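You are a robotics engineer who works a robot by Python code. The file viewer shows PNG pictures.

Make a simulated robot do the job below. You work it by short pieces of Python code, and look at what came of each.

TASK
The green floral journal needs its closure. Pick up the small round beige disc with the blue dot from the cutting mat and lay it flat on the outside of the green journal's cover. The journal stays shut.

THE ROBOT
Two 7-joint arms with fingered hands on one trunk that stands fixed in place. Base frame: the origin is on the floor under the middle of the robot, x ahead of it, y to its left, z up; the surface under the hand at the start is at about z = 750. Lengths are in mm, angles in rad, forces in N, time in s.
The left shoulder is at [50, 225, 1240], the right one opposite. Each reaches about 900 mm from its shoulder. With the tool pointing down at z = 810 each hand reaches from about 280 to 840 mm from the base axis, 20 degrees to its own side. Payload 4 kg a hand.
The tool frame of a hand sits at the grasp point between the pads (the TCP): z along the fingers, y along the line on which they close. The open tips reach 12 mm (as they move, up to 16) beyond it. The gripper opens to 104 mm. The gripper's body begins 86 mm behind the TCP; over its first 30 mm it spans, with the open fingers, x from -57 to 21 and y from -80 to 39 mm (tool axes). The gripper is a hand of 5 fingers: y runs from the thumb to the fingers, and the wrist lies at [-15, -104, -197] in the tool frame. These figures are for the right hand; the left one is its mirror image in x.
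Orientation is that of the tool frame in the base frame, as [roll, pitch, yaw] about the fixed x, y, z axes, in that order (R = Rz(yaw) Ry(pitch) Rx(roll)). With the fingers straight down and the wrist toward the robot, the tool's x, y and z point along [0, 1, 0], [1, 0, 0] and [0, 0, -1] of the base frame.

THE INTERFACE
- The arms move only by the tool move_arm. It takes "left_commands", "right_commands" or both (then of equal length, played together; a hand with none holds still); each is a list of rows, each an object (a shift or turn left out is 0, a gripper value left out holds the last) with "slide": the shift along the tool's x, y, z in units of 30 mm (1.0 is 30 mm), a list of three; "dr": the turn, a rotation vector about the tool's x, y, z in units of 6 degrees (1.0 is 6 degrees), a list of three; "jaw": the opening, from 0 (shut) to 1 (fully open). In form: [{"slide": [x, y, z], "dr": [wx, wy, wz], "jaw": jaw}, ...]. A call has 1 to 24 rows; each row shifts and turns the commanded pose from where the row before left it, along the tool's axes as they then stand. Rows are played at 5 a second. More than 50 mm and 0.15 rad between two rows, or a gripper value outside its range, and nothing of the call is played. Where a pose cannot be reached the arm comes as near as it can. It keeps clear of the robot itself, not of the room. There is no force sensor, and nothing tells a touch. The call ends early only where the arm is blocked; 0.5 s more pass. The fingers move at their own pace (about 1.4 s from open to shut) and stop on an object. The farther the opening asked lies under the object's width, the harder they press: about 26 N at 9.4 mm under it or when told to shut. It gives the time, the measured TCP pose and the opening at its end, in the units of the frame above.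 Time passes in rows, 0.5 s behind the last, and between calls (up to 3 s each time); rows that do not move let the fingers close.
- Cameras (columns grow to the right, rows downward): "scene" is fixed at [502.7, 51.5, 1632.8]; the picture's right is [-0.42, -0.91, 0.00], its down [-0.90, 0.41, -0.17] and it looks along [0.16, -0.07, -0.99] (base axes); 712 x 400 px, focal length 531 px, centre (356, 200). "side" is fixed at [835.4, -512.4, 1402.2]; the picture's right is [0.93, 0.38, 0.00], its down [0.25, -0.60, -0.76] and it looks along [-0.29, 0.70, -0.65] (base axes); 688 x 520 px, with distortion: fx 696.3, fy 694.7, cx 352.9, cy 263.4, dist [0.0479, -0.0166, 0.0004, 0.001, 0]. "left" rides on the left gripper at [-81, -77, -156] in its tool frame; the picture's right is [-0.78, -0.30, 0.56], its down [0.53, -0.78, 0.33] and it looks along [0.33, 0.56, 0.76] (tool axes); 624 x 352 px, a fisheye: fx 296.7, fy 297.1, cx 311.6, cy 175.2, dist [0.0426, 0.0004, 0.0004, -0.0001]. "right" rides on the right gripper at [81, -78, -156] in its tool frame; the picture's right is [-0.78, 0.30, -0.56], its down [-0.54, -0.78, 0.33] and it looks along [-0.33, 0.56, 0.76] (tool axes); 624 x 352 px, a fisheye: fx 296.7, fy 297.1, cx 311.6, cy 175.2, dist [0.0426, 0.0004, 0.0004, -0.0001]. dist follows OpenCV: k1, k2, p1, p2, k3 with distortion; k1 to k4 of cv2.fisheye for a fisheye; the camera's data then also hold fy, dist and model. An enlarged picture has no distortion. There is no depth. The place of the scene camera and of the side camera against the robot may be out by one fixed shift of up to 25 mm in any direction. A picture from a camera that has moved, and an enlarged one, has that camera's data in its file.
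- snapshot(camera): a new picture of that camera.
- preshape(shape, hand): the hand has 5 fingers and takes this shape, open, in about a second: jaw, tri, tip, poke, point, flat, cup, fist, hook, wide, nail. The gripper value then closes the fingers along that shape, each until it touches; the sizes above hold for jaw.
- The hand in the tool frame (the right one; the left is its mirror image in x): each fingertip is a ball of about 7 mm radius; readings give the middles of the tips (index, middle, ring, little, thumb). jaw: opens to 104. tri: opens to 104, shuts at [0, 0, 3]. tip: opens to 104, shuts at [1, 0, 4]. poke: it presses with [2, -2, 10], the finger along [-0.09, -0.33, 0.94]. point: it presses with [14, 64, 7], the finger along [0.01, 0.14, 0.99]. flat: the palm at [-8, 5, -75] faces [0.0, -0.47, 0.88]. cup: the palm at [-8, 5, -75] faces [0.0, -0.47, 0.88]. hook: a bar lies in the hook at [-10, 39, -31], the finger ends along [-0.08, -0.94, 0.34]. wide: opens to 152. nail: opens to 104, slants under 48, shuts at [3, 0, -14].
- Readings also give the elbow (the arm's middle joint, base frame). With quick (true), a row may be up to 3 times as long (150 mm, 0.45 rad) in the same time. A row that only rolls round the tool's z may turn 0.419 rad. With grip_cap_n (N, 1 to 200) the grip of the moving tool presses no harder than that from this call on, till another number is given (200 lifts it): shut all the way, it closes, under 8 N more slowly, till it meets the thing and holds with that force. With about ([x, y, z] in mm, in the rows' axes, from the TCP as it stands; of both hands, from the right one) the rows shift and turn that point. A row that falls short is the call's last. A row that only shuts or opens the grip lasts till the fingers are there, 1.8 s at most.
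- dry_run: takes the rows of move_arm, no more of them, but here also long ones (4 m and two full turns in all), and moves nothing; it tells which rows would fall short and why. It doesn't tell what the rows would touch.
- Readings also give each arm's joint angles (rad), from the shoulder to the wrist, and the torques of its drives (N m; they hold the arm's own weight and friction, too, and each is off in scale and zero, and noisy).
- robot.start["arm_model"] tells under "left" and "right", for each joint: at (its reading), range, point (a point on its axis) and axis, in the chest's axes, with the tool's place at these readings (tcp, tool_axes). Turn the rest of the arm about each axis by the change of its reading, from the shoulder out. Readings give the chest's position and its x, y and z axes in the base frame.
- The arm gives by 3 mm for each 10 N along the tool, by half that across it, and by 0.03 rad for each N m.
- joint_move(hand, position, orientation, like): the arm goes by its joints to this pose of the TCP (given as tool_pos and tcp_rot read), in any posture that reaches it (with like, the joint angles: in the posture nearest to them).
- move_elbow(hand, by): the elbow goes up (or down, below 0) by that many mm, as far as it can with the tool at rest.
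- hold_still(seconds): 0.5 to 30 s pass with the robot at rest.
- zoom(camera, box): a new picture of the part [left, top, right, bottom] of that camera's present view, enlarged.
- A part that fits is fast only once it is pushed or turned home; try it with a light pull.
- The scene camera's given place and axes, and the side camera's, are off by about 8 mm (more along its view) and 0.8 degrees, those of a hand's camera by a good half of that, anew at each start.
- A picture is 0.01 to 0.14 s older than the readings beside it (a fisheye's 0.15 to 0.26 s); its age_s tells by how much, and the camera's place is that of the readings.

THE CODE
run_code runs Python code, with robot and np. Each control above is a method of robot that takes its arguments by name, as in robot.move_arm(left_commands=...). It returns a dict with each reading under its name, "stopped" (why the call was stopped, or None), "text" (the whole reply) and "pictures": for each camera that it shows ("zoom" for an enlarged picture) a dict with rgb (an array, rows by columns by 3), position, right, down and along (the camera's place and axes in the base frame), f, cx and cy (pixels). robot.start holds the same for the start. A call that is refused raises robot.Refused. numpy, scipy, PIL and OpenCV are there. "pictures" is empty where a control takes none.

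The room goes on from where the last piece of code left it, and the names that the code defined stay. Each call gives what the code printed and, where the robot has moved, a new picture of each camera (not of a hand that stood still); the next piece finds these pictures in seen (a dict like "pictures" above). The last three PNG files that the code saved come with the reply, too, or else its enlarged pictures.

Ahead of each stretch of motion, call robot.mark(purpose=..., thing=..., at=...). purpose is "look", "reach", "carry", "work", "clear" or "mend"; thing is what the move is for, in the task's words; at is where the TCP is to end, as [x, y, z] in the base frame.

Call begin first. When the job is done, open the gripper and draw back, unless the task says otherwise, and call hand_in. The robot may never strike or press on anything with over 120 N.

Request:
begin()

```text
The code runs in /workdir/runs/start0.
clock: 0.0
left_tool_pos: [599.4, 223.6, 1010.0]
left_tcp_rot: [3.14, 0.0, 1.571]
left_opening: 103.7
left_shape: jaw
left_fingertips: [[-5.6, 58.0, 2.6], [11.0, 58.6, 4.3], [27.7, 59.3, 0.7], [42.9, 56.8, -19.2], [-0.4, -58.4, 2.4]]
left_joint angles: [0.812, 0.639, -0.606, 1.831, 0.616, -1.583, 0.637]
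left_joint torques: [15.59, 3.94, 6.16, 4.37, -0.46, 0.65, -0.06]
left_elbow: [267.4, 423.3, 1053.9]
right_tool_pos: [591.4, -239.5, 934.2]
right_tcp_rot: [3.142, 0.001, 1.571]
right_opening: 103.3
right_shape: jaw
right_fingertips: [[5.7, 58.6, 3.2], [-11.8, 59.3, 4.0], [-28.0, 58.7, -0.1], [-42.6, 56.6, -18.9], [0.1, -58.6, 1.5]]
right_joint angles: [0.777, 0.792, -0.815, 1.81, 0.639, -1.321, 0.757]
right_joint torques: [14.82, 4.94, 6.92, 3.36, -0.51, 0.58, -0.11]
right_elbow: [239.0, -464.3, 1067.3]
chest position: [-0.2, -0.5, 1239.4]
chest axes: [[1.0, 0.0, 0.0], [0.0, 1.0, 0.0], [0.0, 0.0, 1.0]]
at 0 s; pictures: scene, right, left, side
```

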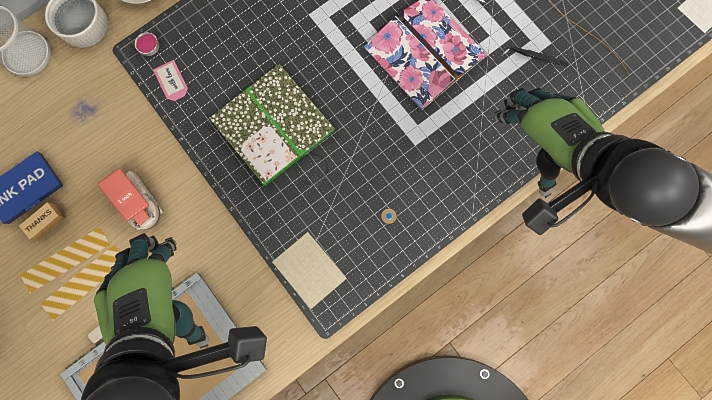

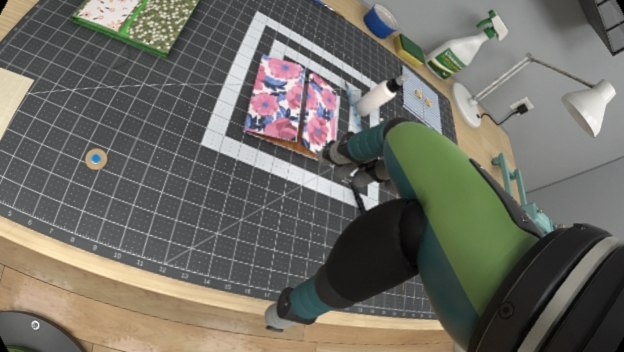

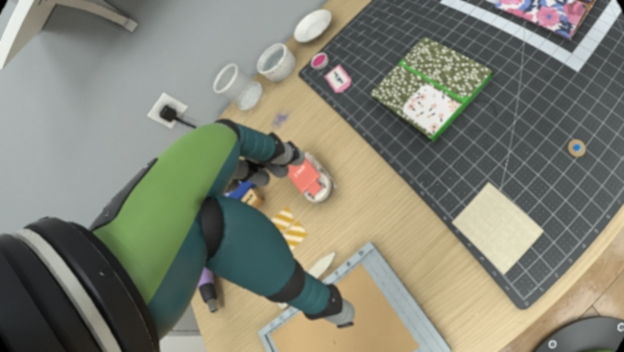

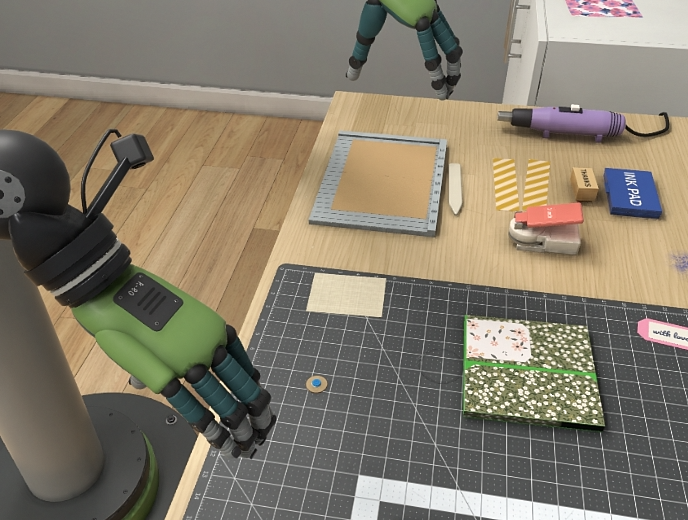

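```python
import cv2
from PIL import Image
S=robot.start
print(S.keys())
for c,p in S['pictures'].items():
    print(c,{k:(v if k!='rgb' else v.shape) for k,v in p.items()})
print(S['arm_model'])
Z={}
Z['sd']=robot.zoom(camera='scene',box=[359,191,419,241])['pictures']['zoom']
Z['ed']=robot.zoom(camera='side',box=[286,358,346,408])['pictures']['zoom']
Z['ej']=robot.zoom(camera='side',box=[440,295,630,445])['pictures']['zoom']
for k,p in Z.items():
    print(k,{k:(v if k!='rgb' else v.shape) for k,v in p.items()})
```

```text
dict_keys(['stopped', 'text', 'clock', 'left_tool_pos', 'left_tcp_rot', 'left_opening', 'left_shape', 'left_fingertips', 'left_joint angles', 'left_joint torques', 'left_elbow', 'right_tool_pos', 'right_tcp_rot', 'right_opening', 'right_shape', 'right_fingertips', 'right_joint angles', 'right_joint torques', 'right_elbow', 'chest position', 'chest axes', 'pictures', 'arm_model'])
scene {'position': array([ 502.7,   51.5, 1632.8]), 'right': array([-0.416 , -0.9094,  0.    ]), 'down': array([-0.8958,  0.4098, -0.172 ]), 'along': array([ 0.1565, -0.0716, -0.9851]), 'f': 531.3, 'cx': 356.0, 'cy': 200.0, 'age_s': 0.097, 'rgb': (400, 712, 3)}
right {'position': array([ 513.9, -157.3, 1092.5]), 'right': array([ 0.2954, -0.7756,  0.5578]), 'down': array([-0.7769, -0.5349, -0.3323]), 'along': array([ 0.5561, -0.3352, -0.7605]), 'f': 296.7, 'cx': 311.6, 'cy': 175.2, 'fy': 297.1, 'dist': array([ 0.0426,  0.0004,  0.0004, -0.0001]), 'model': 'fisheye', 'age_s': 0.194, 'rgb': (352, 624, 3)}
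left {'position': array([ 520.8,  140.3, 1166.1]), 'right': array([-0.2963, -0.7763, -0.5565]), 'down': array([-0.7773,  0.5346, -0.3318]), 'along': array([ 0.555 ,  0.3343, -0.7617]), 'f': 296.7, 'cx': 311.6, 'cy': 175.2, 'fy': 297.1, 'dist': array([ 0.0426,  0.0004,  0.0004, -0.0001]), 'model': 'fisheye', 'age_s': 0.182, 'rgb': (352, 624, 3)}
side {'position': array([ 835.4, -512.4, 1402.2]), 'right': array([0.9254, 0.3789, 0.    ]), 'down': array([ 0.2471, -0.6035, -0.7581]), 'along': array([-0.2872,  0.7016, -0.6521]), 'f': 696.3, 'cx': 352.9, 'cy': 263.4, 'fy': 694.7, 'dist': array([ 0.0479, -0.0166,  0.0004,  0.001 ,  0.    ]), 'model': 'radial', 'age_s': 0.054, 'rgb': (520, 688, 3)}
{'left': {'at': [0.81158, 0.63897, -0.60563, 1.8312, 0.61575, -1.58214, 0.63739], 'range': [[-1.15192, 2.96706], [-0.40143, 2.56563], [-2.56563, 2.56563], [0.03491, 2.51327], [-2.86234, 2.86234], [-2.00713, 2.00713], [-3.00197, 3.00197]], 'point': [[50.0, 155.0, 0.0], [50.0, 225.0, 0.0], [111.1, 287.6, -58.0], [270.0, 424.6, -186.2], [352.5, 370.9, -142.9], [495.0, 237.4, -32.4], [528.1, 237.4, -76.3]], 'axis': [[0.0, -1.0, 0.0], [0.6884, 0.0, 0.7253], [-0.5822, -0.5964, 0.5526], [-0.0362, -0.66, -0.7504], [-0.635, 0.595, -0.4927], [-0.4753, -0.8037, -0.3581], [-0.6018, 0.0001, 0.7987]], 'slides': [False, False, False, False, False, False, False], 'tcp': [599.4, 222.4, -229.6], 'tool_axes': [[0.0, 1.0, -0.0001], [1.0, 0.0, 0.0], [0.0, -0.0001, -1.0]]}, 'right': {'at': [0.7765, 0.79168, -0.81577, 1.80991, 0.63949, -1.32087, 0.75677], 'range': [[-1.15192, 2.96706], [-0.40143, 2.56563], [-2.56563, 2.56563], [0.03491, 2.51327], [-2.86234, 2.86234], [-2.00713, 2.00713], [-3.00197, 3.00197]], 'point': [[50.0, -155.0, 0.0], [50.0, -225.0, 0.0], [101.7, -299.7, -52.6], [239.4, -463.8, -173.2],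 [328.1, -404.9, -158.6], [487.7, -255.5, -107.8], [520.8, -255.6, -151.8]], 'axis': [[0.0, -1.0, 0.0], [-0.7134, 0.0, -0.7007], [0.4924, -0.7115, -0.5013], [0.1778, -0.4816, 0.8582], [0.7112, 0.6656, 0.2261], [0.5486, -0.7267, 0.4135], [0.6018, -0.0002, -0.7987]], 'slides': [False, False, False, False, False, False, False], 'tcp': [592.1, -240.6, -305.1], 'tool_axes': [[-0.0003, 1.0, -0.0005], [1.0, 0.0003, -0.0001], [-0.0001, -0.0005, -1.0]]}}
sd {'position': array([ 502.7,   51.5, 1632.8]), 'right': array([-0.416 , -0.9094,  0.    ]), 'down': array([-0.8958,  0.4098, -0.172 ]), 'along': array([ 0.1565, -0.0716, -0.9851]), 'f': 4250.3, 'cx': 92.0, 'cy': 72.0, 'age_s': 0.097, 'rgb': (400, 712, 3)}
ed {'position': array([ 835.4, -512.4, 1402.2]), 'right': array([0.9254, 0.3789, 0.    ]), 'down': array([ 0.2471, -0.6035, -0.7581]), 'along': array([-0.2872,  0.7016, -0.6521]), 'f': 7193.3, 'cx': 725.0, 'cy': -978.4, 'age_s': 0.054, 'rgb': (516, 688, 3)}
ej {'position': array([ 835.4, -512.4, 1402.2]), 'right': array([0.9254, 0.3789, 0.    ]), 'down': array([ 0.2471, -0.6035, -0.7581]), 'along': array([-0.2872,  0.7016, -0.6521]), 'f': 2399.1, 'cx': -278.7, 'cy': -108.3, 'age_s': 0.054, 'rgb': (516, 688, 3)}
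at 0 s; pictures: 002_zoom.png, 003_zoom.png, 004_zoom.png
```

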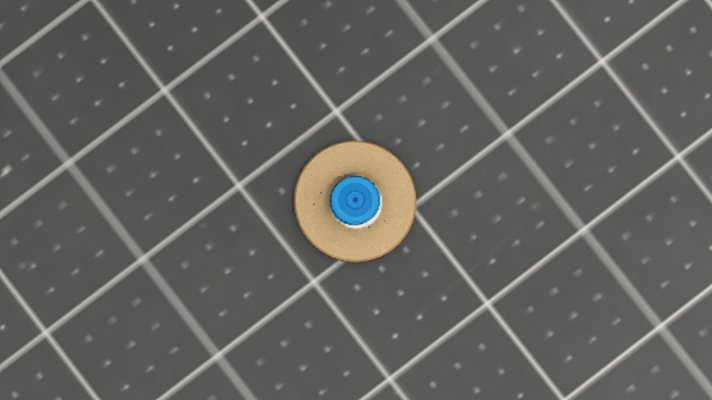

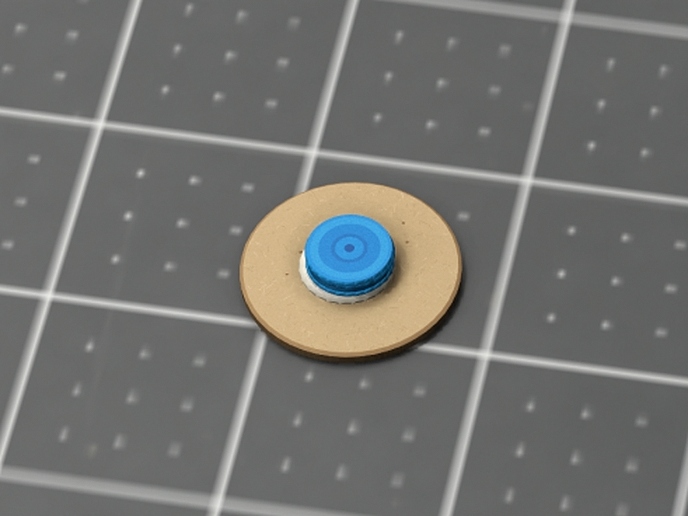

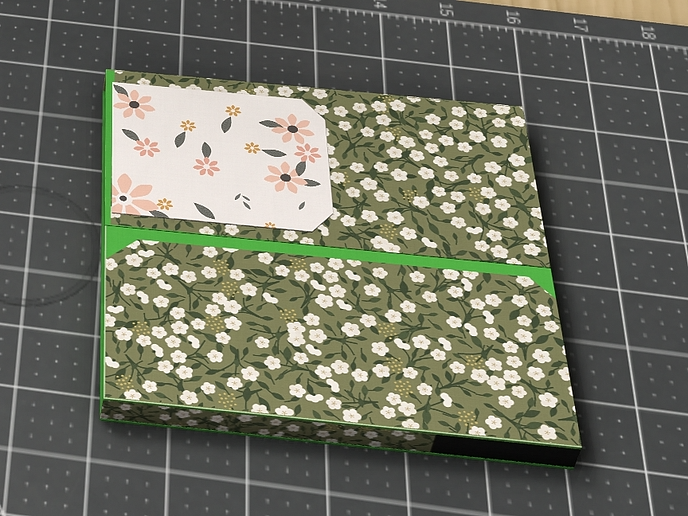

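```python
Z['rd']=robot.zoom(camera='right',box=[66,139,126,179])['pictures']['zoom']
Z['ld']=robot.zoom(camera='left',box=[547,128,607,168])['pictures']['zoom']
Z['sj']=robot.zoom(camera='scene',box=[190,55,360,195])['pictures']['zoom']
for k in ['rd','ld','sj']:
    p=Z[k];print(k,{k:(v if k!='rgb' else v.shape) for k,v in p.items()})
```

```text
rd {'position': array([ 513.9, -157.3, 1092.5]), 'right': array([ 0.2954, -0.7756,  0.5578]), 'down': array([-0.7769, -0.5349, -0.3323]), 'along': array([ 0.5561, -0.3352, -0.7605]), 'f': 1840.2, 'cx': 1925.3, 'cy': 438.8, 'age_s': 0.194, 'rgb': (624, 624, 3)}
ld {'position': array([ 520.8,  140.3, 1166.1]), 'right': array([-0.2963, -0.7763, -0.5565]), 'down': array([-0.7773,  0.5346, -0.3318]), 'along': array([ 0.555 ,  0.3343, -0.7617]), 'f': 1354.7, 'cx': -1323.2, 'cy': 487.3, 'age_s': 0.182, 'rgb': (624, 624, 3)}
sj {'position': array([ 502.7,   51.5, 1632.8]), 'right': array([-0.416 , -0.9094,  0.    ]), 'down': array([-0.8958,  0.4098, -0.172 ]), 'along': array([ 0.1565, -0.0716, -0.9851]), 'f': 1518.0, 'cx': 587.4, 'cy': 414.3, 'age_s': 0.097, 'rgb': (400, 712, 3)}
at 0 s; pictures: 005_zoom.png, 006_zoom.png, 007_zoom.png
```

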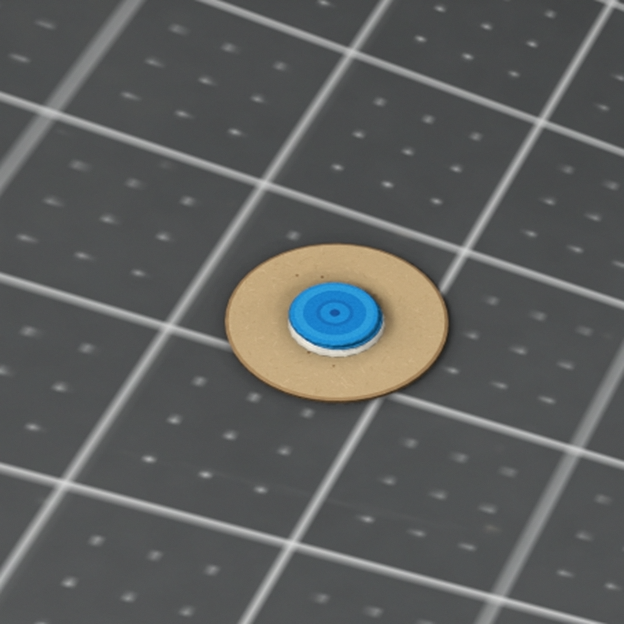

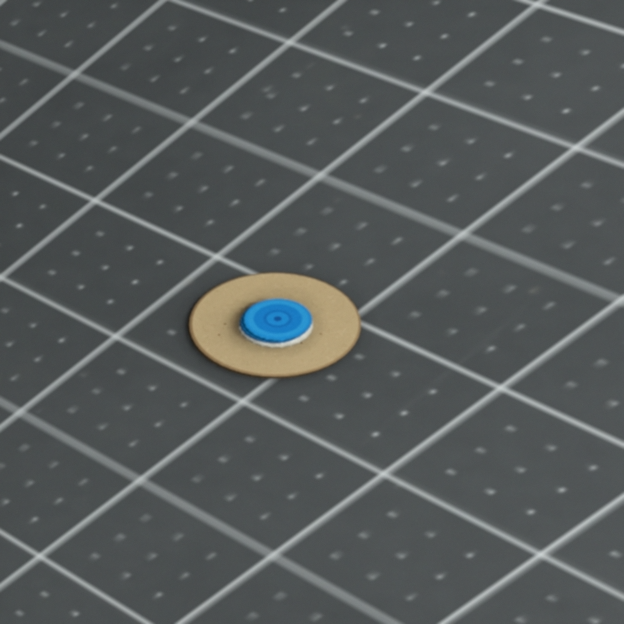

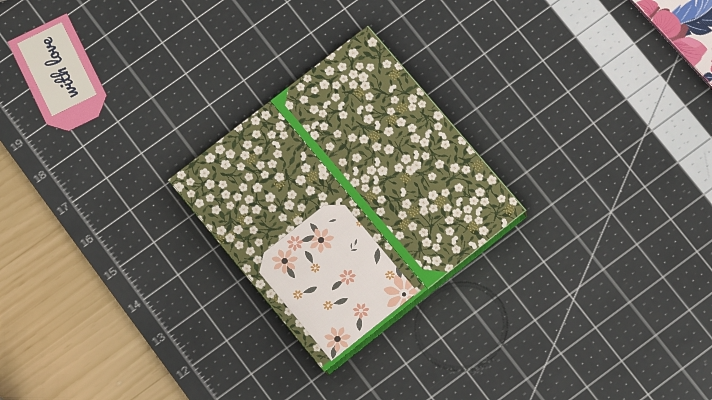

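```python
def ray(p,u,v):
    if p.get('model')=='fisheye':
        K=np.array([[p['f'],0,p['cx']],[0,p['fy'],p['cy']],[0,0,1]])
        x,y=cv2.fisheye.undistortPoints(np.array([[[u,v]]],float),K,np.array(p['dist']))[0,0]
    elif p.get('model')=='radial':
        K=np.array([[p['f'],0,p['cx']],[0,p['fy'],p['cy']],[0,0,1]])
        x,y=cv2.undistortPoints(np.array([[[u,v]]],float),K,np.array(p['dist']))[0,0]
    else:
        x=(u-p['cx'])/p['f'];y=(v-p['cy'])/p['f']
    d=x*np.array(p['right'])+y*np.array(p['down'])+np.array(p['along'])
    return np.array(p['position'],float),d/np.linalg.norm(d)
def onz(p,u,v,z):
    o,d=ray(p,u,v);return o+d*(z-o[2])/d[2]
def tri(rs):
    A=np.zeros((3,3));b=np.zeros(3)
    for o,d in rs:
        M=np.eye(3)-np.outer(d,d);A+=M;b+=M@o
    X=np.linalg.solve(A,b)
    return X,[np.round(np.linalg.norm(np.cross(X-o,d)),1) for o,d in rs]
def proj(p,X):
    d=np.array(X,float)-np.array(p['position'])
    c=np.array([d@np.array(p['right']),d@np.array(p['down']),d@np.array(p['along'])])
    if p.get('model')=='fisheye':
        r=np.hypot(c[0],c[1]);th=np.arctan2(r,c[2]);k=p['dist']
        td=th*(1+k[0]*th**2+k[1]*th**4+k[2]*th**6+k[3]*th**8)
        return np.array([p['cx']+p['f']*td*c[0]/r,p['cy']+p['fy']*td*c[1]/r])
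    if p.get('model')=='radial':
        K=np.array([[p['f'],0,p['cx']],[0,p['fy'],p['cy']],[0,0,1]])
        return cv2.projectPoints(c[None],np.zeros(3),np.zeros(3),K,np.array(p['dist']))[0][0,0]
    return np.array([p['cx']+p['f']*c[0]/c[2],p['cy']+p['f']*c[1]/c[2]])
np.set_printoptions(precision=2,suppress=True)
px={'sd':(355.5,199.5),'ed':(349,248),'rd':(334.5,312.5),'ld':(277.5,318.5)}
rs={k:ray(Z[k],*v) for k,v in px.items()}
print('all',tri(list(rs.values())))
print('hands',tri([rs['rd'],rs['ld']]))
print('fixed',tri([rs['sd'],rs['ed']]))
for z in (750,755,760):
    print(z,{k:onz(Z[k],*v,z) for k,v in px.items()})
# disc size
for k,(a,b) in {'sd':((295,201),(416,201)),'ed':((240,268),(462,268))}.items():
    print(np.linalg.norm(onz(Z[k],*a,753)-onz(Z[k],*b,753)))
# journal corners
cs={'sj':[(168,180),(367,26),(526,211),(324,368)],'ej':[(523,106),(581,447),(101,399),(107,69)]}
for i in range(4):
    print(tri([ray(Z['sj'],*cs['sj'][i]),ray(Z['ej'],*cs['ej'][i])]))
```

```text
all (array([601.88, -50.48, 771.69]), [np.float64(8.9), np.float64(4.8), np.float64(10.3), np.float64(7.1)])
hands (array([611.59, -54.08, 754.02]), [np.float64(0.5), np.float64(0.5)])
fixed (array([595.9 , -47.4 , 772.23]), [np.float64(3.4), np.float64(3.4)])
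750 {'sd': array([595.27, -51.63, 750.  ]), 'ed': array([590.46, -29.18, 750.  ]), 'rd': array([613.31, -52.86, 750.  ]), 'ld': array([611.92, -55.86, 750.  ])}
755 {'sd': array([594.75, -51.05, 755.  ]), 'ed': array([592.34, -32.89, 755.  ]), 'rd': array([611.85, -54.38, 755.  ]), 'ld': array([610.83, -53.5 , 755.  ])}
760 {'sd': array([594.22, -50.46, 760.  ]), 'ed': array([594.22, -36.59, 760.  ]), 'rd': array([610.4 , -55.91, 760.  ]), 'ld': array([609.73, -51.15, 760.  ])}
25.292282277741982
25.572465445930753
(array([870.99, 156.39, 778.34]), [np.float64(3.0), np.float64(3.0)])
(array([909.94,  11.92, 778.49]), [np.float64(2.2), np.float64(2.2)])
(array([765.41, -27.19, 778.57]), [np.float64(2.4), np.float64(2.4)])
(array([727.8 , 116.67, 780.1 ]), [np.float64(2.4), np.float64(2.4)])
at 0 s; pictures: none, as the robot has not moved
```

```python
Z['lj']=robot.zoom(camera='left',box=[362,25,502,150])['pictures']['zoom']
Z['rj']=robot.zoom(camera='right',box=[62,0,212,70])['pictures']['zoom']
def projN(p,X):
    d=np.asarray(X,float)-np.array(p['position'])
    c=np.stack([d@np.array(p['right']),d@np.array(p['down']),d@np.array(p['along'])],-1)
    if p.get('model')=='fisheye':
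        r=np.hypot(c[...,0],c[...,1])+1e-9;th=np.arctan2(r,c[...,2]);k=p['dist']
        td=th*(1+k[0]*th**2+k[1]*th**4+k[2]*th**6+k[3]*th**8)
        return np.stack([p['cx']+p['f']*td*c[...,0]/r,p['cy']+p['fy']*td*c[...,1]/r],-1)
    x=c[...,0]/c[...,2];y=c[...,1]/c[...,2]
    if p.get('model')=='radial':
        k1,k2,p1,p2,k3=p['dist'];r2=x*x+y*y;s=1+k1*r2+k2*r2**2+k3*r2**3
        x,y=x*s+2*p1*x*y+p2*(r2+2*x*x),y*s+p1*(r2+2*y*y)+2*p2*x*y
        return np.stack([p['cx']+p['f']*x,p['cy']+p['fy']*y],-1)
    return np.stack([p['cx']+p['f']*x,p['cy']+p['f']*y],-1)
def ortho(p,z,x0=480,x1=980,y0=-300,y1=200,res=1.0):
    xs=np.arange(x1,x0,-res);ys=np.arange(y1,y0,-res)
    X,Y=np.meshgrid(xs,ys,indexing='ij')
    uv=projN(p,np.stack([X,Y,np.full_like(X,z)],-1)).astype(np.float32)
    return cv2.remap(p['rgb'],uv[...,0],uv[...,1],cv2.INTER_CUBIC)
P0=S['pictures']
im=np.vstack([np.hstack([ortho(P0['scene'],768),ortho(P0['side'],768)]),np.hstack([ortho(P0['left'],750),ortho(P0['right'],750)])])
Image.fromarray(im).save('ortho.png')
Image.fromarray(Z['lj']['rgb']).save('lj.png');Image.fromarray(Z['rj']['rgb']).save('rj.png')
```

```text
at 0 s; pictures: ortho.png, lj.png, rj.png
```

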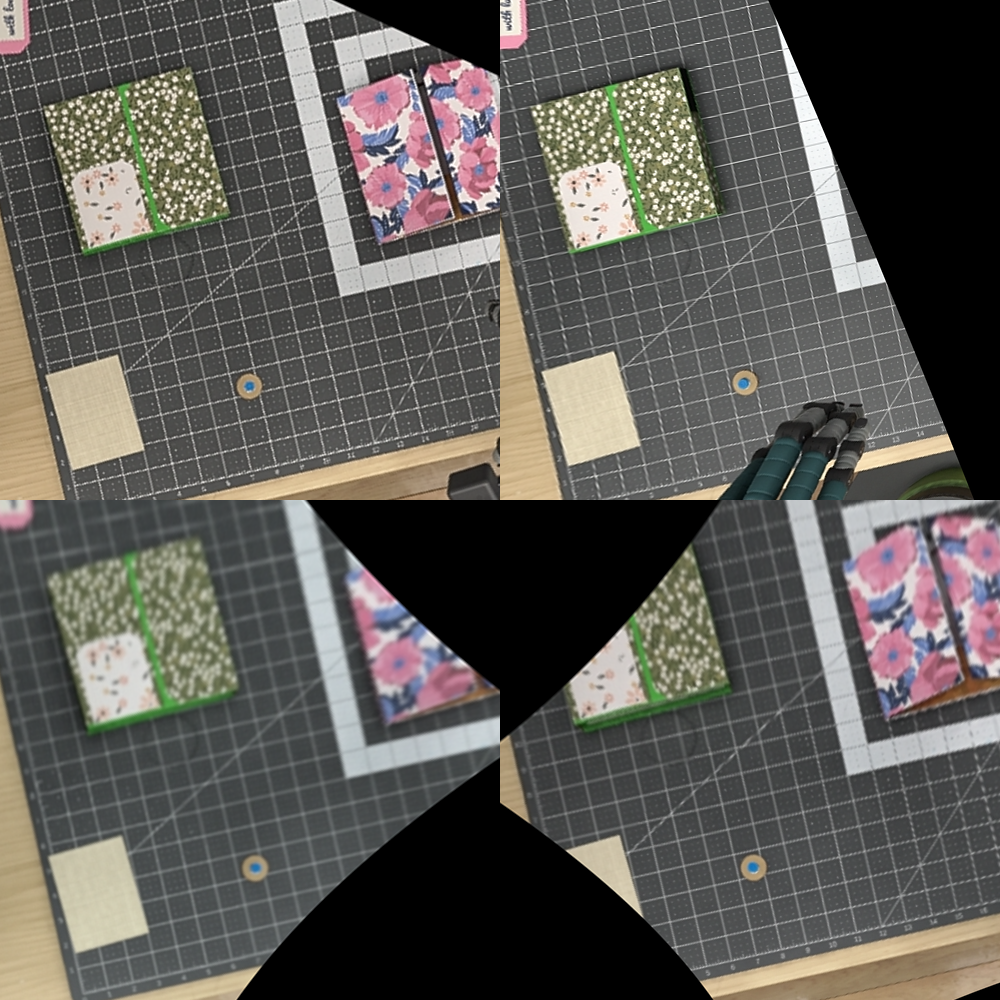

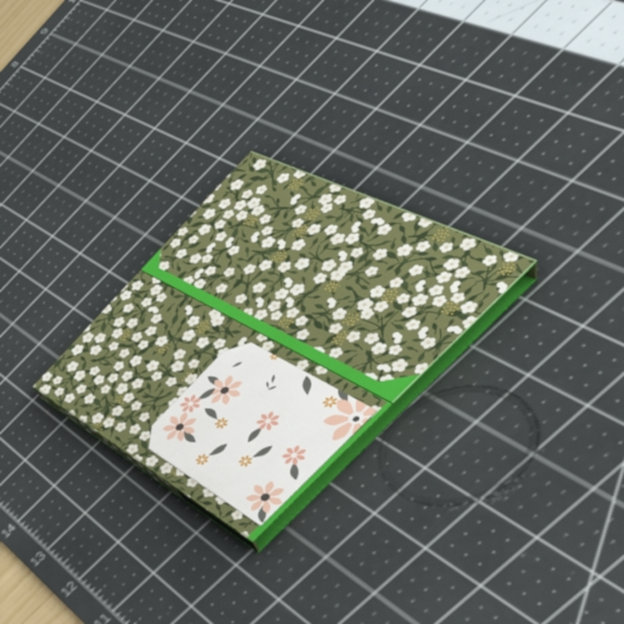

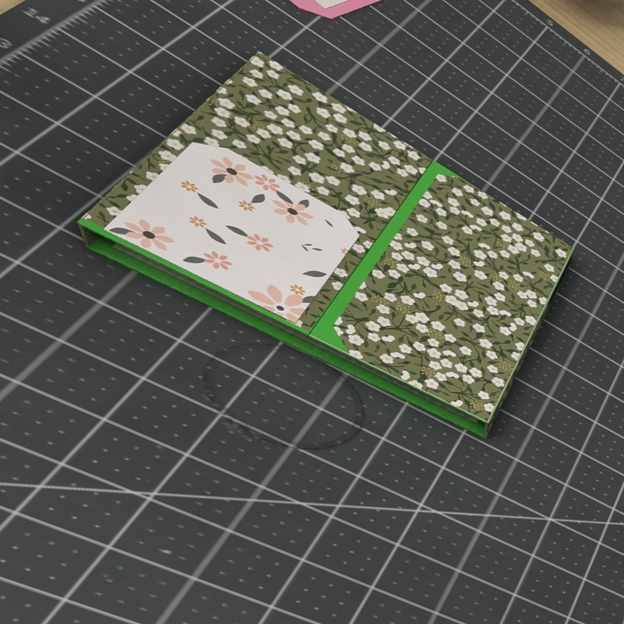

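```python
from scipy.optimize import least_squares, minimize
from scipy.spatial.transform import Rotation as Rot
from scipy import ndimage as ndi
# grid model: origin crossing near disc; u along mat 'forward', v along mat 'left'
def gridpts(g,ij):
    x0,y0,z0,a,s=g
    ij=np.asarray(ij,float)
    return np.stack([x0+s*(ij[...,0]*np.cos(a)-ij[...,1]*np.sin(a)),y0+s*(ij[...,0]*np.sin(a)+ij[...,1]*np.cos(a)),np.full(ij.shape[:-1],z0)],-1)
# same crossing in each disc zoom (near-right of the disc)
cr={'sd':(314,282),'ed':(311,152),'rd':(168,327),'ld':(118,337)}
for k,v in cr.items(): print(k,onz(Z[k],*v,750 if k in('rd','ld') else 768))
for v in [(240,185),(338,111),(415,207),(488,303)]: print('sd',v,onz(Z['sd'],*v,768))
for v in [(100,123),(526,180),(484,354),(49,295)]: print('ed',v,onz(Z['ed'],*v,768))
for v in [(264,184),(464,251),(292,545),(65,485)]: print('rd',v,onz(Z['rd'],*v,750))
for v in [(217,257),(360,320),(244,400),(321,176)]: print('ld',v,onz(Z['ld'],*v,750))
```

```text
sd [581.48 -34.54 768.  ]
ed [587.36 -31.38 768.  ]
rd [600.32 -39.47 750.  ]
ld [623.81 -33.76 750.  ]
sd (240, 185) [605.98 -29.22 768.  ]
sd (338, 111) [611.56 -54.09 768.  ]
sd (415, 207) [586.89 -59.98 768.  ]
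sd (488, 303) [562.75 -65.08 768.  ]
ed (100, 123) [563.14 -36.63 768.  ]
ed (526, 180) [611.76 -25.86 768.  ]
ed (484, 354) [617.39 -50.57 768.  ]
ed (49, 295) [568.89 -61.41 768.  ]
rd (264, 184) [625.53 -33.84 750.  ]
rd (464, 251) [631.28 -59.11 750.  ]
rd (292, 545) [580.82 -70.7  750.  ]
rd (65, 485) [575.06 -45.4  750.  ]
ld (217, 257) [629.73 -58.48 750.  ]
ld (360, 320) [604.14 -64.86 750.  ]
ld (244, 400) [599.66 -39.54 750.  ]
ld (321, 176) [635.15 -83.13 750.  ]
at 0 s; pictures: none, as the robot has not moved
```

```python
def adj(p,e):
    q=dict(p);R=Rot.from_rotvec(e[3:6]).as_matrix()
    q['position']=np.array(p['position'])+e[:3]
    for k in('right','down','along'): q[k]=R@np.array(p[k])
    return q
def tiles(cam,boxes):
    return [robot.zoom(camera=cam,box=list(b))['pictures']['zoom'] for b in boxes]
T={}
T['scene']=tiles('scene',[(x,y,x+200,y+112) for x in (150,320) for y in (10,110,210)])
T['side']=tiles('side',[(x,y,x+200,y+150) for x in (240,420) for y in (260,370)]+[(488,370,688,520)])
T['left']=tiles('left',[(x,y,x+110,y+110) for x in (410,510) for y in (20,110,200)]+[(340,20,450,130)])
T['right']=tiles('right',[(x,y,x+110,y+110) for x in (10,110,200) for y in (30,130)])
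def findcross(p,g,i,j,rad=4.0):
    res=0.25;n=36
    a=np.arange(-n,n+1)*res/g[4]
    I,J=np.meshgrid(i+a,j+a,indexing='ij')
    uv=projN(p,gridpts(g,np.stack([I,J],-1))).astype(np.float32)
    h,w=p['rgb'].shape[:2]
    if uv[...,0].min()<1 or uv[...,1].min()<1 or uv[...,0].max()>w-2 or uv[...,1].max()>h-2: return None
    pa=cv2.remap(p['rgb'],uv[...,0],uv[...,1],cv2.INTER_LINEAR).astype(float)
    gr=pa.mean(-1)
    if np.percentile(gr,65)>125 or (pa.max(-1)-pa.min(-1)).max()>40: return None
    out=[]
    for ax in (1,0):
        pr=np.percentile(gr,35,axis=ax);pr=pr-np.median(pr)
        pr=ndi.gaussian_filter1d(pr,1.5)
        m=int(rad/res);k=n-m+np.argmax(pr[n-m:n+m+1])
        if pr[k]<15 or abs(k-n)>=m: return None
        sl=np.arange(k-6,k+7);wt=np.clip(pr[sl]-0.4*pr[k],0,None)
        out.append(((sl*wt).sum()/wt.sum()-n)*res/g[4])
    return projN(p,gridpts(g,[i+out[0],j+out[1]]))
g0={'scene':(581.5,-34.5,768),'side':(587.4,-31.4,768),'right':(600.3,-39.5,750),'left':(599.7,-39.5,750)}
OBS={};E={}
def fitcam(tl,g,verbose=True,rads=(1.5,3,5,8,12,20),e=None):
    e=np.zeros(6) if e is None else e
    for R_ in rads:
        obs=[]
        for t in tl:
            q=adj(t,e)
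            for i in range(-5,18):
                for j in range(-14,12):
                    if np.hypot(i,j)>R_: continue
                    uv=findcross(q,g,i,j)
                    if uv is not None: obs.append((t,i,j,uv))
        if not obs: continue
        def f(e):
            r=[(projN(adj(t,e),gridpts(g,[i,j]))-uv)/t['f']*2000 for t,i,j,uv in obs]
            return np.concatenate([np.ravel(r),e[:3]/10,e[3:]/0.015])
        s=least_squares(f,e,loss='soft_l1',x_scale=[1,1,1,.002,.002,.002]);e=s.x
    r=s.fun[:-6].reshape(-1,2);ok=np.linalg.norm(r,axis=1)<2.5
    if verbose: print(len(obs),ok.sum(),'rms',r[ok].std(),e[:3],np.degrees(e[3:]))
    return e,[o for o,k in zip(obs,ok) if k]
for c in T:
    print(c);E[c],OBS[c]=fitcam(T[c],(*g0[c],np.radians(12.7),25.4))
Image.fromarray(T['left'][0]['rgb']).save('t.png')
```

```text
scene
225 222 rms 0.17766695302433735 [ -6.82 -10.46  10.34] [ 0.76 -0.38 -0.09]
side
186 186 rms 0.23488245805870264 [ 1.21 -5.95 14.7 ] [-0.26 -0.24 -0.07]
left
231 231 rms 0.5095052414303597 [0.09 1.99 0.22] [-0.23 -0.01 -0.08]
right
144 143 rms 0.6966755302935551 [ 4.12 -0.24 -4.42] [0.3  0.5  0.06]
at 0 s; pictures: t.png
```

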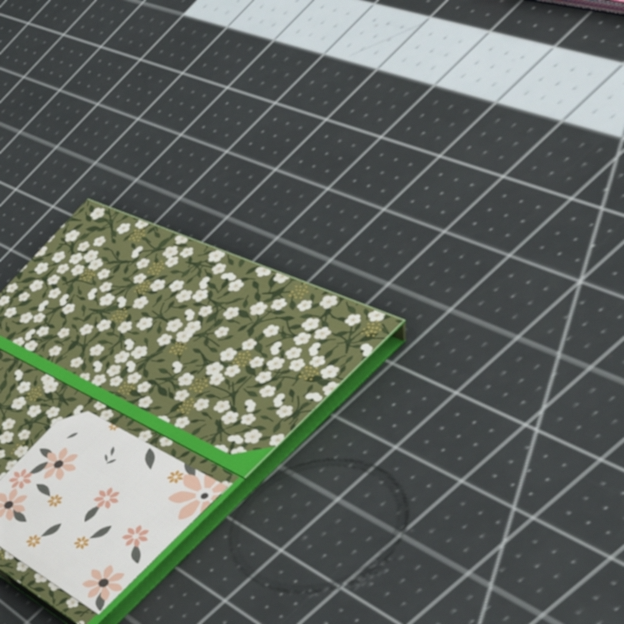

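```python
cams=['scene','side','left','right']
def unpack(x): return x[:5],{c:x[5+6*i:11+6*i] for i,c in enumerate(cams)},x[29:32]
GO={}
for c in cams:
    d={}
    for t,i,j,uv in OBS[c]: d.setdefault(id(t),[t,[],[]]);d[id(t)][1].append((i,j));d[id(t)][2].append(uv)
    GO[c]=[(t,np.array(a),np.array(b)) for t,a,b in d.values()]
def fj(x):
    g,e,sh=unpack(x);r=[]
    for c in cams:
        for t,ij,uv in GO[c]: r.append(((projN(adj(t,e[c]),gridpts(g,ij))-uv)/t['f']*2000/0.6).ravel())
        if c in('scene','side'): r+= [(e[c][:3]-sh)/6,e[c][3:]/np.radians(0.5)]
        else: r+=[e[c][:3]/2.7,e[c][3:]/np.radians(0.3)]
    r.append(sh/15);r.append([(g[4]-25.4)/0.5])
    return np.concatenate(r)
x=np.zeros(32);x[:5]=(600,-39.5,750,np.radians(12.7),25.4)
s=least_squares(fj,x,x_scale='jac');G,EE,sh=unpack(s.x)
print('grid',G,np.degrees(G[3]),'shift',sh)
for c in cams: print(c,EE[c][:3],np.degrees(EE[c][3:]))
cov=np.linalg.inv(s.jac.T@s.jac);print('sd',np.sqrt(np.diag(cov))[:5])
cn={'s':'scene','e':'side','l':'left','r':'right'}
ZA={k:adj(p,EE[cn[k[0]]]) for k,p in Z.items()}
print('knob top',tri([ray(ZA[k],*v) for k,v in px.items()]))
pc={'sd':(355.5,201),'ed':(351,269.5),'rd':(336.5,321.5),'ld':(275,324)}
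print('plate top',tri([ray(ZA[k],*v) for k,v in pc.items()]))
cs['lj']=[(33,386),(251,151),(537,260),(253,541)];cs['rj']=[(259,52),(574,249),(489,424),(79,222)]
JC=[]
for i in range(4):
    t=tri([ray(ZA[k],*cs[k][i]) for k in cs]);JC.append(t[0]);print(t)
fl={'sj':[(285,260),(321,240),(337,338),(404,294)],'ej':[(292,129),(285,178),(133,104),(123,198)],'lj':[(180,427),(225,390),(265,497),(356,419)],'rj':[(232,172),(292,211),(149,235),(280,308)]}
for i in range(4): print('flower',tri([ray(ZA[k],*fl[k][i]) for k in fl]))
```

```text
grid [597.36 -40.07 753.76   0.22  25.29] 12.680210327319863 shift [  8.98 -13.42  -4.61]
scene [  9.48 -16.35  -7.64] [ 0.76 -0.38 -0.11]
side [  9.92 -12.64  -2.33] [-0.26 -0.24 -0.09]
left [-1.83  0.7   2.2 ] [-0.23 -0.01 -0.11]
right [ 1.54 -0.27 -2.05] [0.3  0.51 0.04]
sd [1.99 1.92 3.51 0.   0.2 ]
knob top (array([608.75, -54.58, 758.1 ]), [np.float64(0.2), np.float64(0.2), np.float64(0.0), np.float64(0.1)])
plate top (array([608.78, -54.8 , 754.78]), [np.float64(0.2), np.float64(0.4), np.float64(0.3), np.float64(0.3)])
(array([887.54, 150.83, 765.38]), [np.float64(0.2), np.float64(0.4), np.float64(0.0), np.float64(0.2)])
(array([926.45,   4.82, 765.38]), [np.float64(0.3), np.float64(0.2), np.float64(0.1), np.float64(0.3)])
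(array([780.21, -34.55, 765.32]), [np.float64(0.4), np.float64(0.3), np.float64(0.2), np.float64(0.4)])
(array([742.09, 111.39, 765.54]), [np.float64(1.2), np.float64(0.4), np.float64(1.0), np.float64(0.2)])
flower (array([812.04, 106.8 , 766.16]), [np.float64(0.4), np.float64(0.2), np.float64(0.4), np.float64(0.0)])
flower (array([814.62,  82.57, 766.25]), [np.float64(0.0), np.float64(0.2), np.float64(0.2), np.float64(0.3)])
flower (array([755.84,  97.16, 766.32]), [np.float64(0.4), np.float64(0.2), np.float64(0.3), np.float64(0.1)])
flower (array([763.96,  51.4 , 766.17]), [np.float64(0.2), np.float64(0.2), np.float64(0.3), np.float64(0.1)])
at 0 s; pictures: none, as the robot has not moved
```

```python
def Rrpy(r): return Rot.from_euler('xyz',r).as_matrix()
R0=np.array([[0,1,0],[1,0,0],[0,0,-1.]])
def Rtool(yaw,lean=0,side=0):
    # yaw about base z; lean>0 : fingers point forward
    return Rot.from_euler('z',yaw,degrees=True).as_matrix()@Rot.from_euler('y',-lean,degrees=True).as_matrix()@Rot.from_euler('x',side,degrees=True).as_matrix()@R0
def mkrows(p,R,poses):
    rows=[]
    for q in poses:
        p2,R2=np.array(q[0],float),q[1]
        r={'slide':(R.T@(p2-p)/30).tolist(),'dr':(Rot.from_matrix(R.T@R2).as_rotvec()/np.radians(6)).tolist()}
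        if len(q)>2 and q[2] is not None: r['jaw']=float(q[2])
        rows.append(r);p,R=p2,R2
    return rows
pL=np.array(S['left_tool_pos']);RL=Rrpy(S['left_tcp_rot'])
pR=np.array(S['right_tool_pos']);RR=Rrpy(S['right_tcp_rot'])
for tgt,lean in [((777,87,762),0),((777,87,762),10),((777,87,762),14),((786,80,762),14),((786,80,762),20),((795,20,762),28)]:
    rows=mkrows(pL,RL,[((609,-55,830),Rtool(-12)),((609,-55,748),Rtool(-12)),((609,-55,800),Rtool(-12)),(np.array(tgt)+[-5,0,30],Rtool(-8,lean)),(tgt,Rtool(-8,lean))])
    print(tgt,lean,robot.dry_run(left_commands=rows)['text'])
rows=mkrows(pR,RR,[((609,-55,830),Rtool(12)),((794,-10,762),Rtool(10,28))])
print(robot.dry_run(right_commands=rows)['text'])
```

```text
(777, 87, 762) 0 left hand would fall short: row 5 (row 5: the arm is stretched; short by 25.0 mm and 0.0 rad; no clear posture reaches the last pose from here)
left fingertips at the last pose, as now bent (base frame): [[833.0, 72.0, 759.0], [837.0, 88.0, 758.0], [840.0, 105.0, 762.0], [839.0, 120.0, 781.0], [718.0, 94.0, 760.0]]
(777, 87, 762) 10 every row is in reach
left fingertips at the last pose, as now bent (base frame): [[833.0, 72.0, 769.0], [836.0, 88.0, 768.0], [839.0, 105.0, 772.0], [835.0, 121.0, 791.0], [719.0, 94.0, 750.0]]
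(777, 87, 762) 14 every row is in reach
left fingertips at the last pose, as now bent (base frame): [[832.0, 72.0, 773.0], [836.0, 89.0, 772.0], [838.0, 105.0, 777.0], [833.0, 121.0, 794.0], [720.0, 94.0, 746.0]]
(786, 80, 762) 14 every row is in reach
left fingertips at the last pose, as now bent (base frame): [[841.0, 65.0, 773.0], [845.0, 82.0, 772.0], [847.0, 98.0, 777.0], [842.0, 114.0, 794.0], [729.0, 87.0, 746.0]]
(786, 80, 762) 20 every row is in reach
left fingertips at the last pose, as now bent (base frame): [[840.0, 65.0, 779.0], [843.0, 82.0, 778.0], [845.0, 99.0, 783.0], [838.0, 115.0, 799.0], [731.0, 86.0, 740.0]]
(795, 20, 762) 28 left hand would fall short: row 5 (row 5: the arm is stretched; short by 6.0 mm and 0.0 rad; no clear posture reaches the last pose from here)
left fingertips at the last pose, as now bent (base frame): [[846.0, 5.0, 787.0], [850.0, 22.0, 786.0], [851.0, 39.0, 790.0], [842.0, 56.0, 806.0], [744.0, 26.0, 733.0]]
right hand would fall short: row 2 (row 2: the arm is stretched; short by 7.0 mm and 0.017 rad; no clear posture reaches the last pose from here)
right fingertips at the last pose, as now bent (base frame): [[845.0, 4.0, 788.0], [850.0, -12.0, 787.0], [851.0, -29.0, 791.0], [843.0, -46.0, 806.0], [744.0, -20.0, 733.0]]
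at 0 s; pictures: scene, side
```

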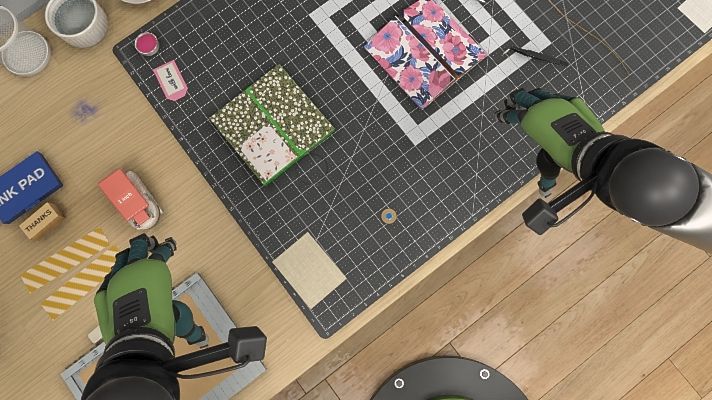

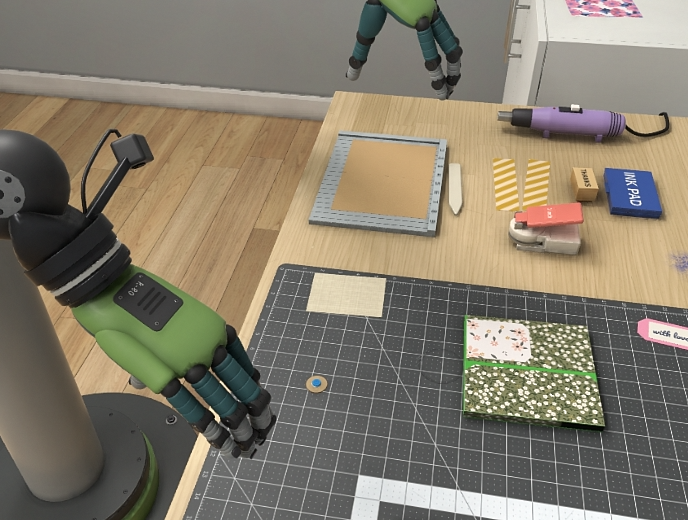

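```python
from scipy.spatial.transform import Slerp
def line(p,R,p2,R2,n,j0=None,j1=None,ease=True):
    sl=Slerp([0,1],Rot.from_matrix([R,R2]));out=[]
    for k in range(1,n+1):
        t=k/n
        s=(0.45*t+0.55*(3*t*t-2*t**3)) if ease else t
        out.append((np.array(p)+(np.array(p2)-np.array(p))*s,sl(s).as_matrix(),None if j1 is None else j0+(j1-j0)*min(1,t*1.3)))
    return out
def show(r):
    print('stopped',r['stopped'],'clock',r['clock'])
    for k in('left_tool_pos','left_tcp_rot','left_opening','left_fingertips','left_joint angles','left_joint torques'): print(k,r[k])
CP=[pL.copy(),RL.copy()]
def go(poses,**kw):
    rows=mkrows(CP[0],CP[1],poses)
    r=robot.move_arm(left_commands=rows,**kw)
    CP[0]=np.array(poses[-1][0],float);CP[1]=poses[-1][1]
    show(r);return r
robot.mark(purpose='reach',thing='small round beige disc with the blue dot',at=[609,-55,748])
r=robot.preshape(shape='nail',hand='left');show(r)
RG=Rtool(-12)
r=go(line(CP[0],CP[1],(609,-57.5,790),RG,11,1.0,35/104))
print(r['text'])
```

```text
stopped None clock 0.9
left_tool_pos [599.4, 223.6, 1010.0]
left_tcp_rot [3.14, 0.0, 1.571]
left_opening 102.9
left_fingertips [[-0.8, 57.8, 3.0], [8.4, -2.4, -43.0], [25.9, -7.5, -49.4], [36.0, -8.6, -56.1], [-0.4, -58.4, 2.4]]
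left_joint angles [0.812, 0.639, -0.606, 1.831, 0.616, -1.583, 0.637]
left_joint torques [15.72, 4.73, 6.15, 4.03, -0.48, 0.58, 0.03]
stopped None clock 3.6
left_tool_pos [607.1, -58.9, 789.2]
left_tcp_rot [-3.141, -0.002, 1.365]
left_opening 33.3
left_fingertips [[-1.8, 22.4, -13.5], [6.8, -4.1, -48.8], [24.9, -7.9, -56.2], [37.1, -8.9, -63.3], [-2.9, -24.5, -15.9]]
left_joint angles [0.721, 0.047, -0.99, 1.227, 0.183, -1.136, 0.754]
left_joint torques [16.74, -3.79, 4.27, 7.07, -0.6, 0.75, 0.1]
clock: 3.6
left_tool_pos: [607.1, -58.9, 789.2]
left_tcp_rot: [-3.141, -0.002, 1.365]
left_opening: 33.3
left_shape: nail
left_fingertips: [[-1.8, 22.4, -13.5], [6.8, -4.1, -48.8], [24.9, -7.9, -56.2], [37.1, -8.9, -63.3], [-2.9, -24.5, -15.9]]
left_joint angles: [0.721, 0.047, -0.99, 1.227, 0.183, -1.136, 0.754]
left_joint torques: [16.74, -3.79, 4.27, 7.07, -0.6, 0.75, 0.1]
left_elbow: [290.2, 224.9, 985.6]
right_tool_pos: [591.4, -239.3, 934.3]
right_tcp_rot: [3.142, 0.001, 1.571]
right_opening: 103.3
right_shape: jaw
right_fingertips: [[5.7, 58.6, 3.2], [-11.8, 59.3, 4.0], [-28.0, 58.7, -0.1], [-42.6, 56.6, -18.9], [0.1, -58.6, 1.5]]
right_joint angles: [0.777, 0.791, -0.815, 1.81, 0.639, -1.321, 0.757]
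right_joint torques: [14.46, 4.89, 7.64, 3.63, -0.42, 0.58, -0.03]
right_elbow: [239.0, -464.3, 1067.3]
left joints allow a turn about the tool's z of: [1.571, -0.873]
chest position: [-0.2, -0.4, 1239.4]
chest axes: [[1.0, 0.0, 0.0], [0.0, 1.0, -0.0001], [0.0, 0.0001, 1.0]]
at 4 s; pictures: scene, left, side
```

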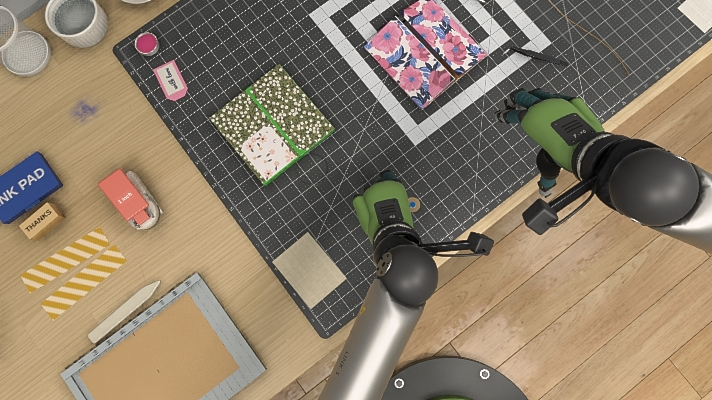

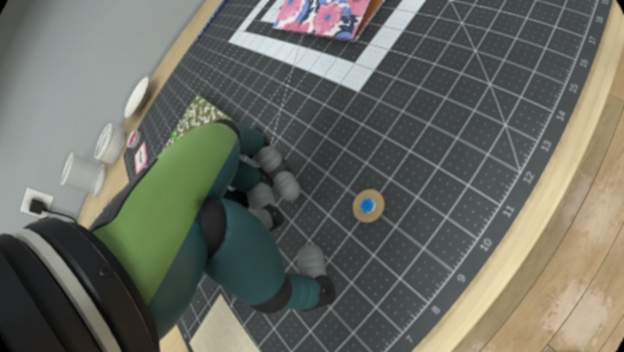

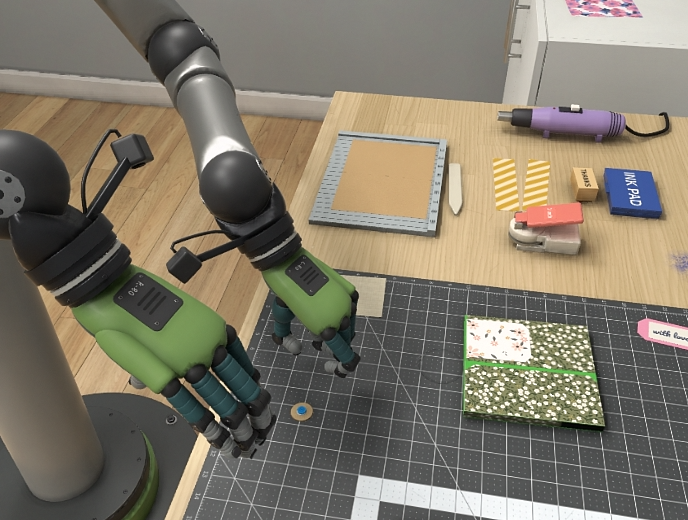

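```python
Z['sd2']=robot.zoom(camera='scene',box=[383,180,443,230])['pictures']['zoom']
Z['ed2']=robot.zoom(camera='side',box=[265,320,375,430])['pictures']['zoom']
Z['ld2']=robot.zoom(camera='left',box=[250,140,420,310])['pictures']['zoom']
```

```text
at 4 s; pictures: 045_zoom.png, 046_zoom.png, 047_zoom.png
```

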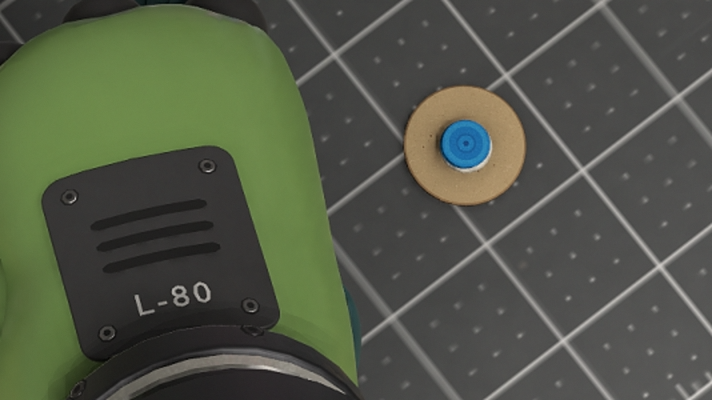

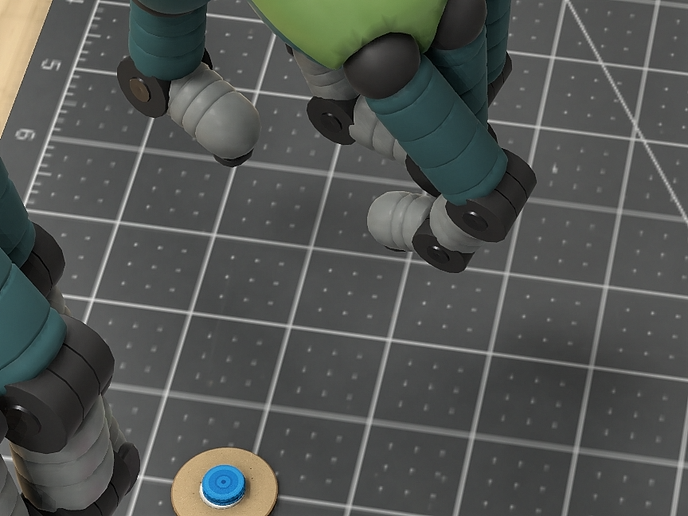

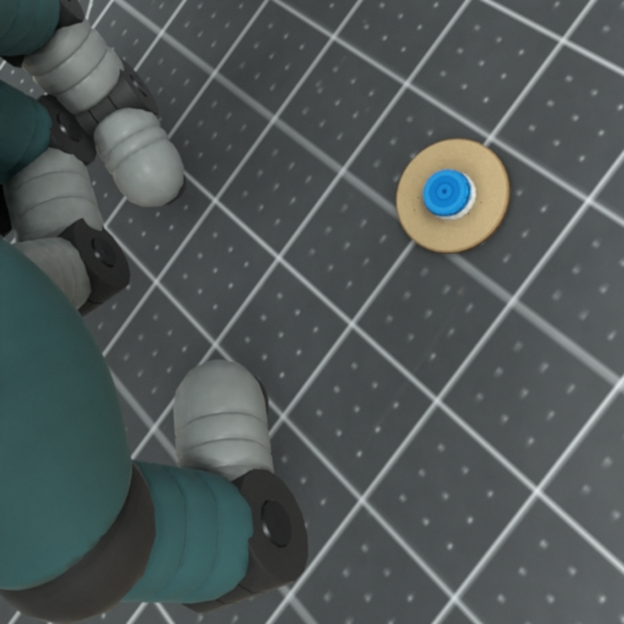

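```python
r1=r
PL1=seen['left']
RL1=Rrpy(r1['left_tcp_rot']);pL1=np.array(r1['left_tool_pos'])
def e_for(p,et):
    # et: error in the camera's own axes -> base axes
    C=np.array([p['right'],p['down'],p['along']]).T
    return np.concatenate([C@et[:3],C@et[3:]])
def e_cam(p,e):
    C=np.array([p['right'],p['down'],p['along']]).T
    return np.concatenate([C.T@e[:3],C.T@e[3:]])
etL=e_cam(P0['left'],EE['left'])
T['left1']=tiles('left',[(x,y,x+120,y+120) for x,y in[(300,90),(400,10),(400,110),(330,210),(480,10),(240,40)]])
e1,OBS['left1']=fitcam(T['left1'],G,rads=(2.5,4,6,9,14),e=e_for(PL1,etL))
print('predicted',e_for(PL1,etL)[:3],np.degrees(e_for(PL1,etL)[3:]))
def grp(obs):
    d={}
    for t,i,j,uv in obs: d.setdefault(id(t),[t,[],[]]);d[id(t)][1].append((i,j));d[id(t)][2].append(uv)
    return [(t,np.array(a),np.array(b)) for t,a,b in d.values()]
GO['left1']=grp(OBS['left1'])
print(tri([ray(adj(Z['sd2'],EE['scene']),465.5,143),ray(adj(Z['ed2'],EE['side']),223.5,481.5),ray(adj(Z['ld2'],e1),444.5,191)]))
print('nominal left on 758',onz(Z['ld2'],444.5,191,758))
Z['ef']=robot.zoom(camera='side',box=[266,315,366,390])['pictures']['zoom']
Z['lf']=robot.zoom(camera='left',box=[245,135,325,215])['pictures']['zoom']
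Z['lt']=robot.zoom(camera='left',box=[270,230,350,310])['pictures']['zoom']
```

```text
83 81 rms 0.740725783299648 [-4.22  2.48  2.67] [-0.17  0.02 -0.15]
predicted [-1.65  1.07  2.2 ] [-0.23  0.04 -0.11]
(array([ 608.9 , -113.22,  761.49]), [np.float64(10.3), np.float64(4.3), np.float64(13.4)])
nominal left on 758 [ 612.43 -101.39  758.  ]
at 4 s; pictures: 054_zoom.png, 055_zoom.png, 056_zoom.png
```

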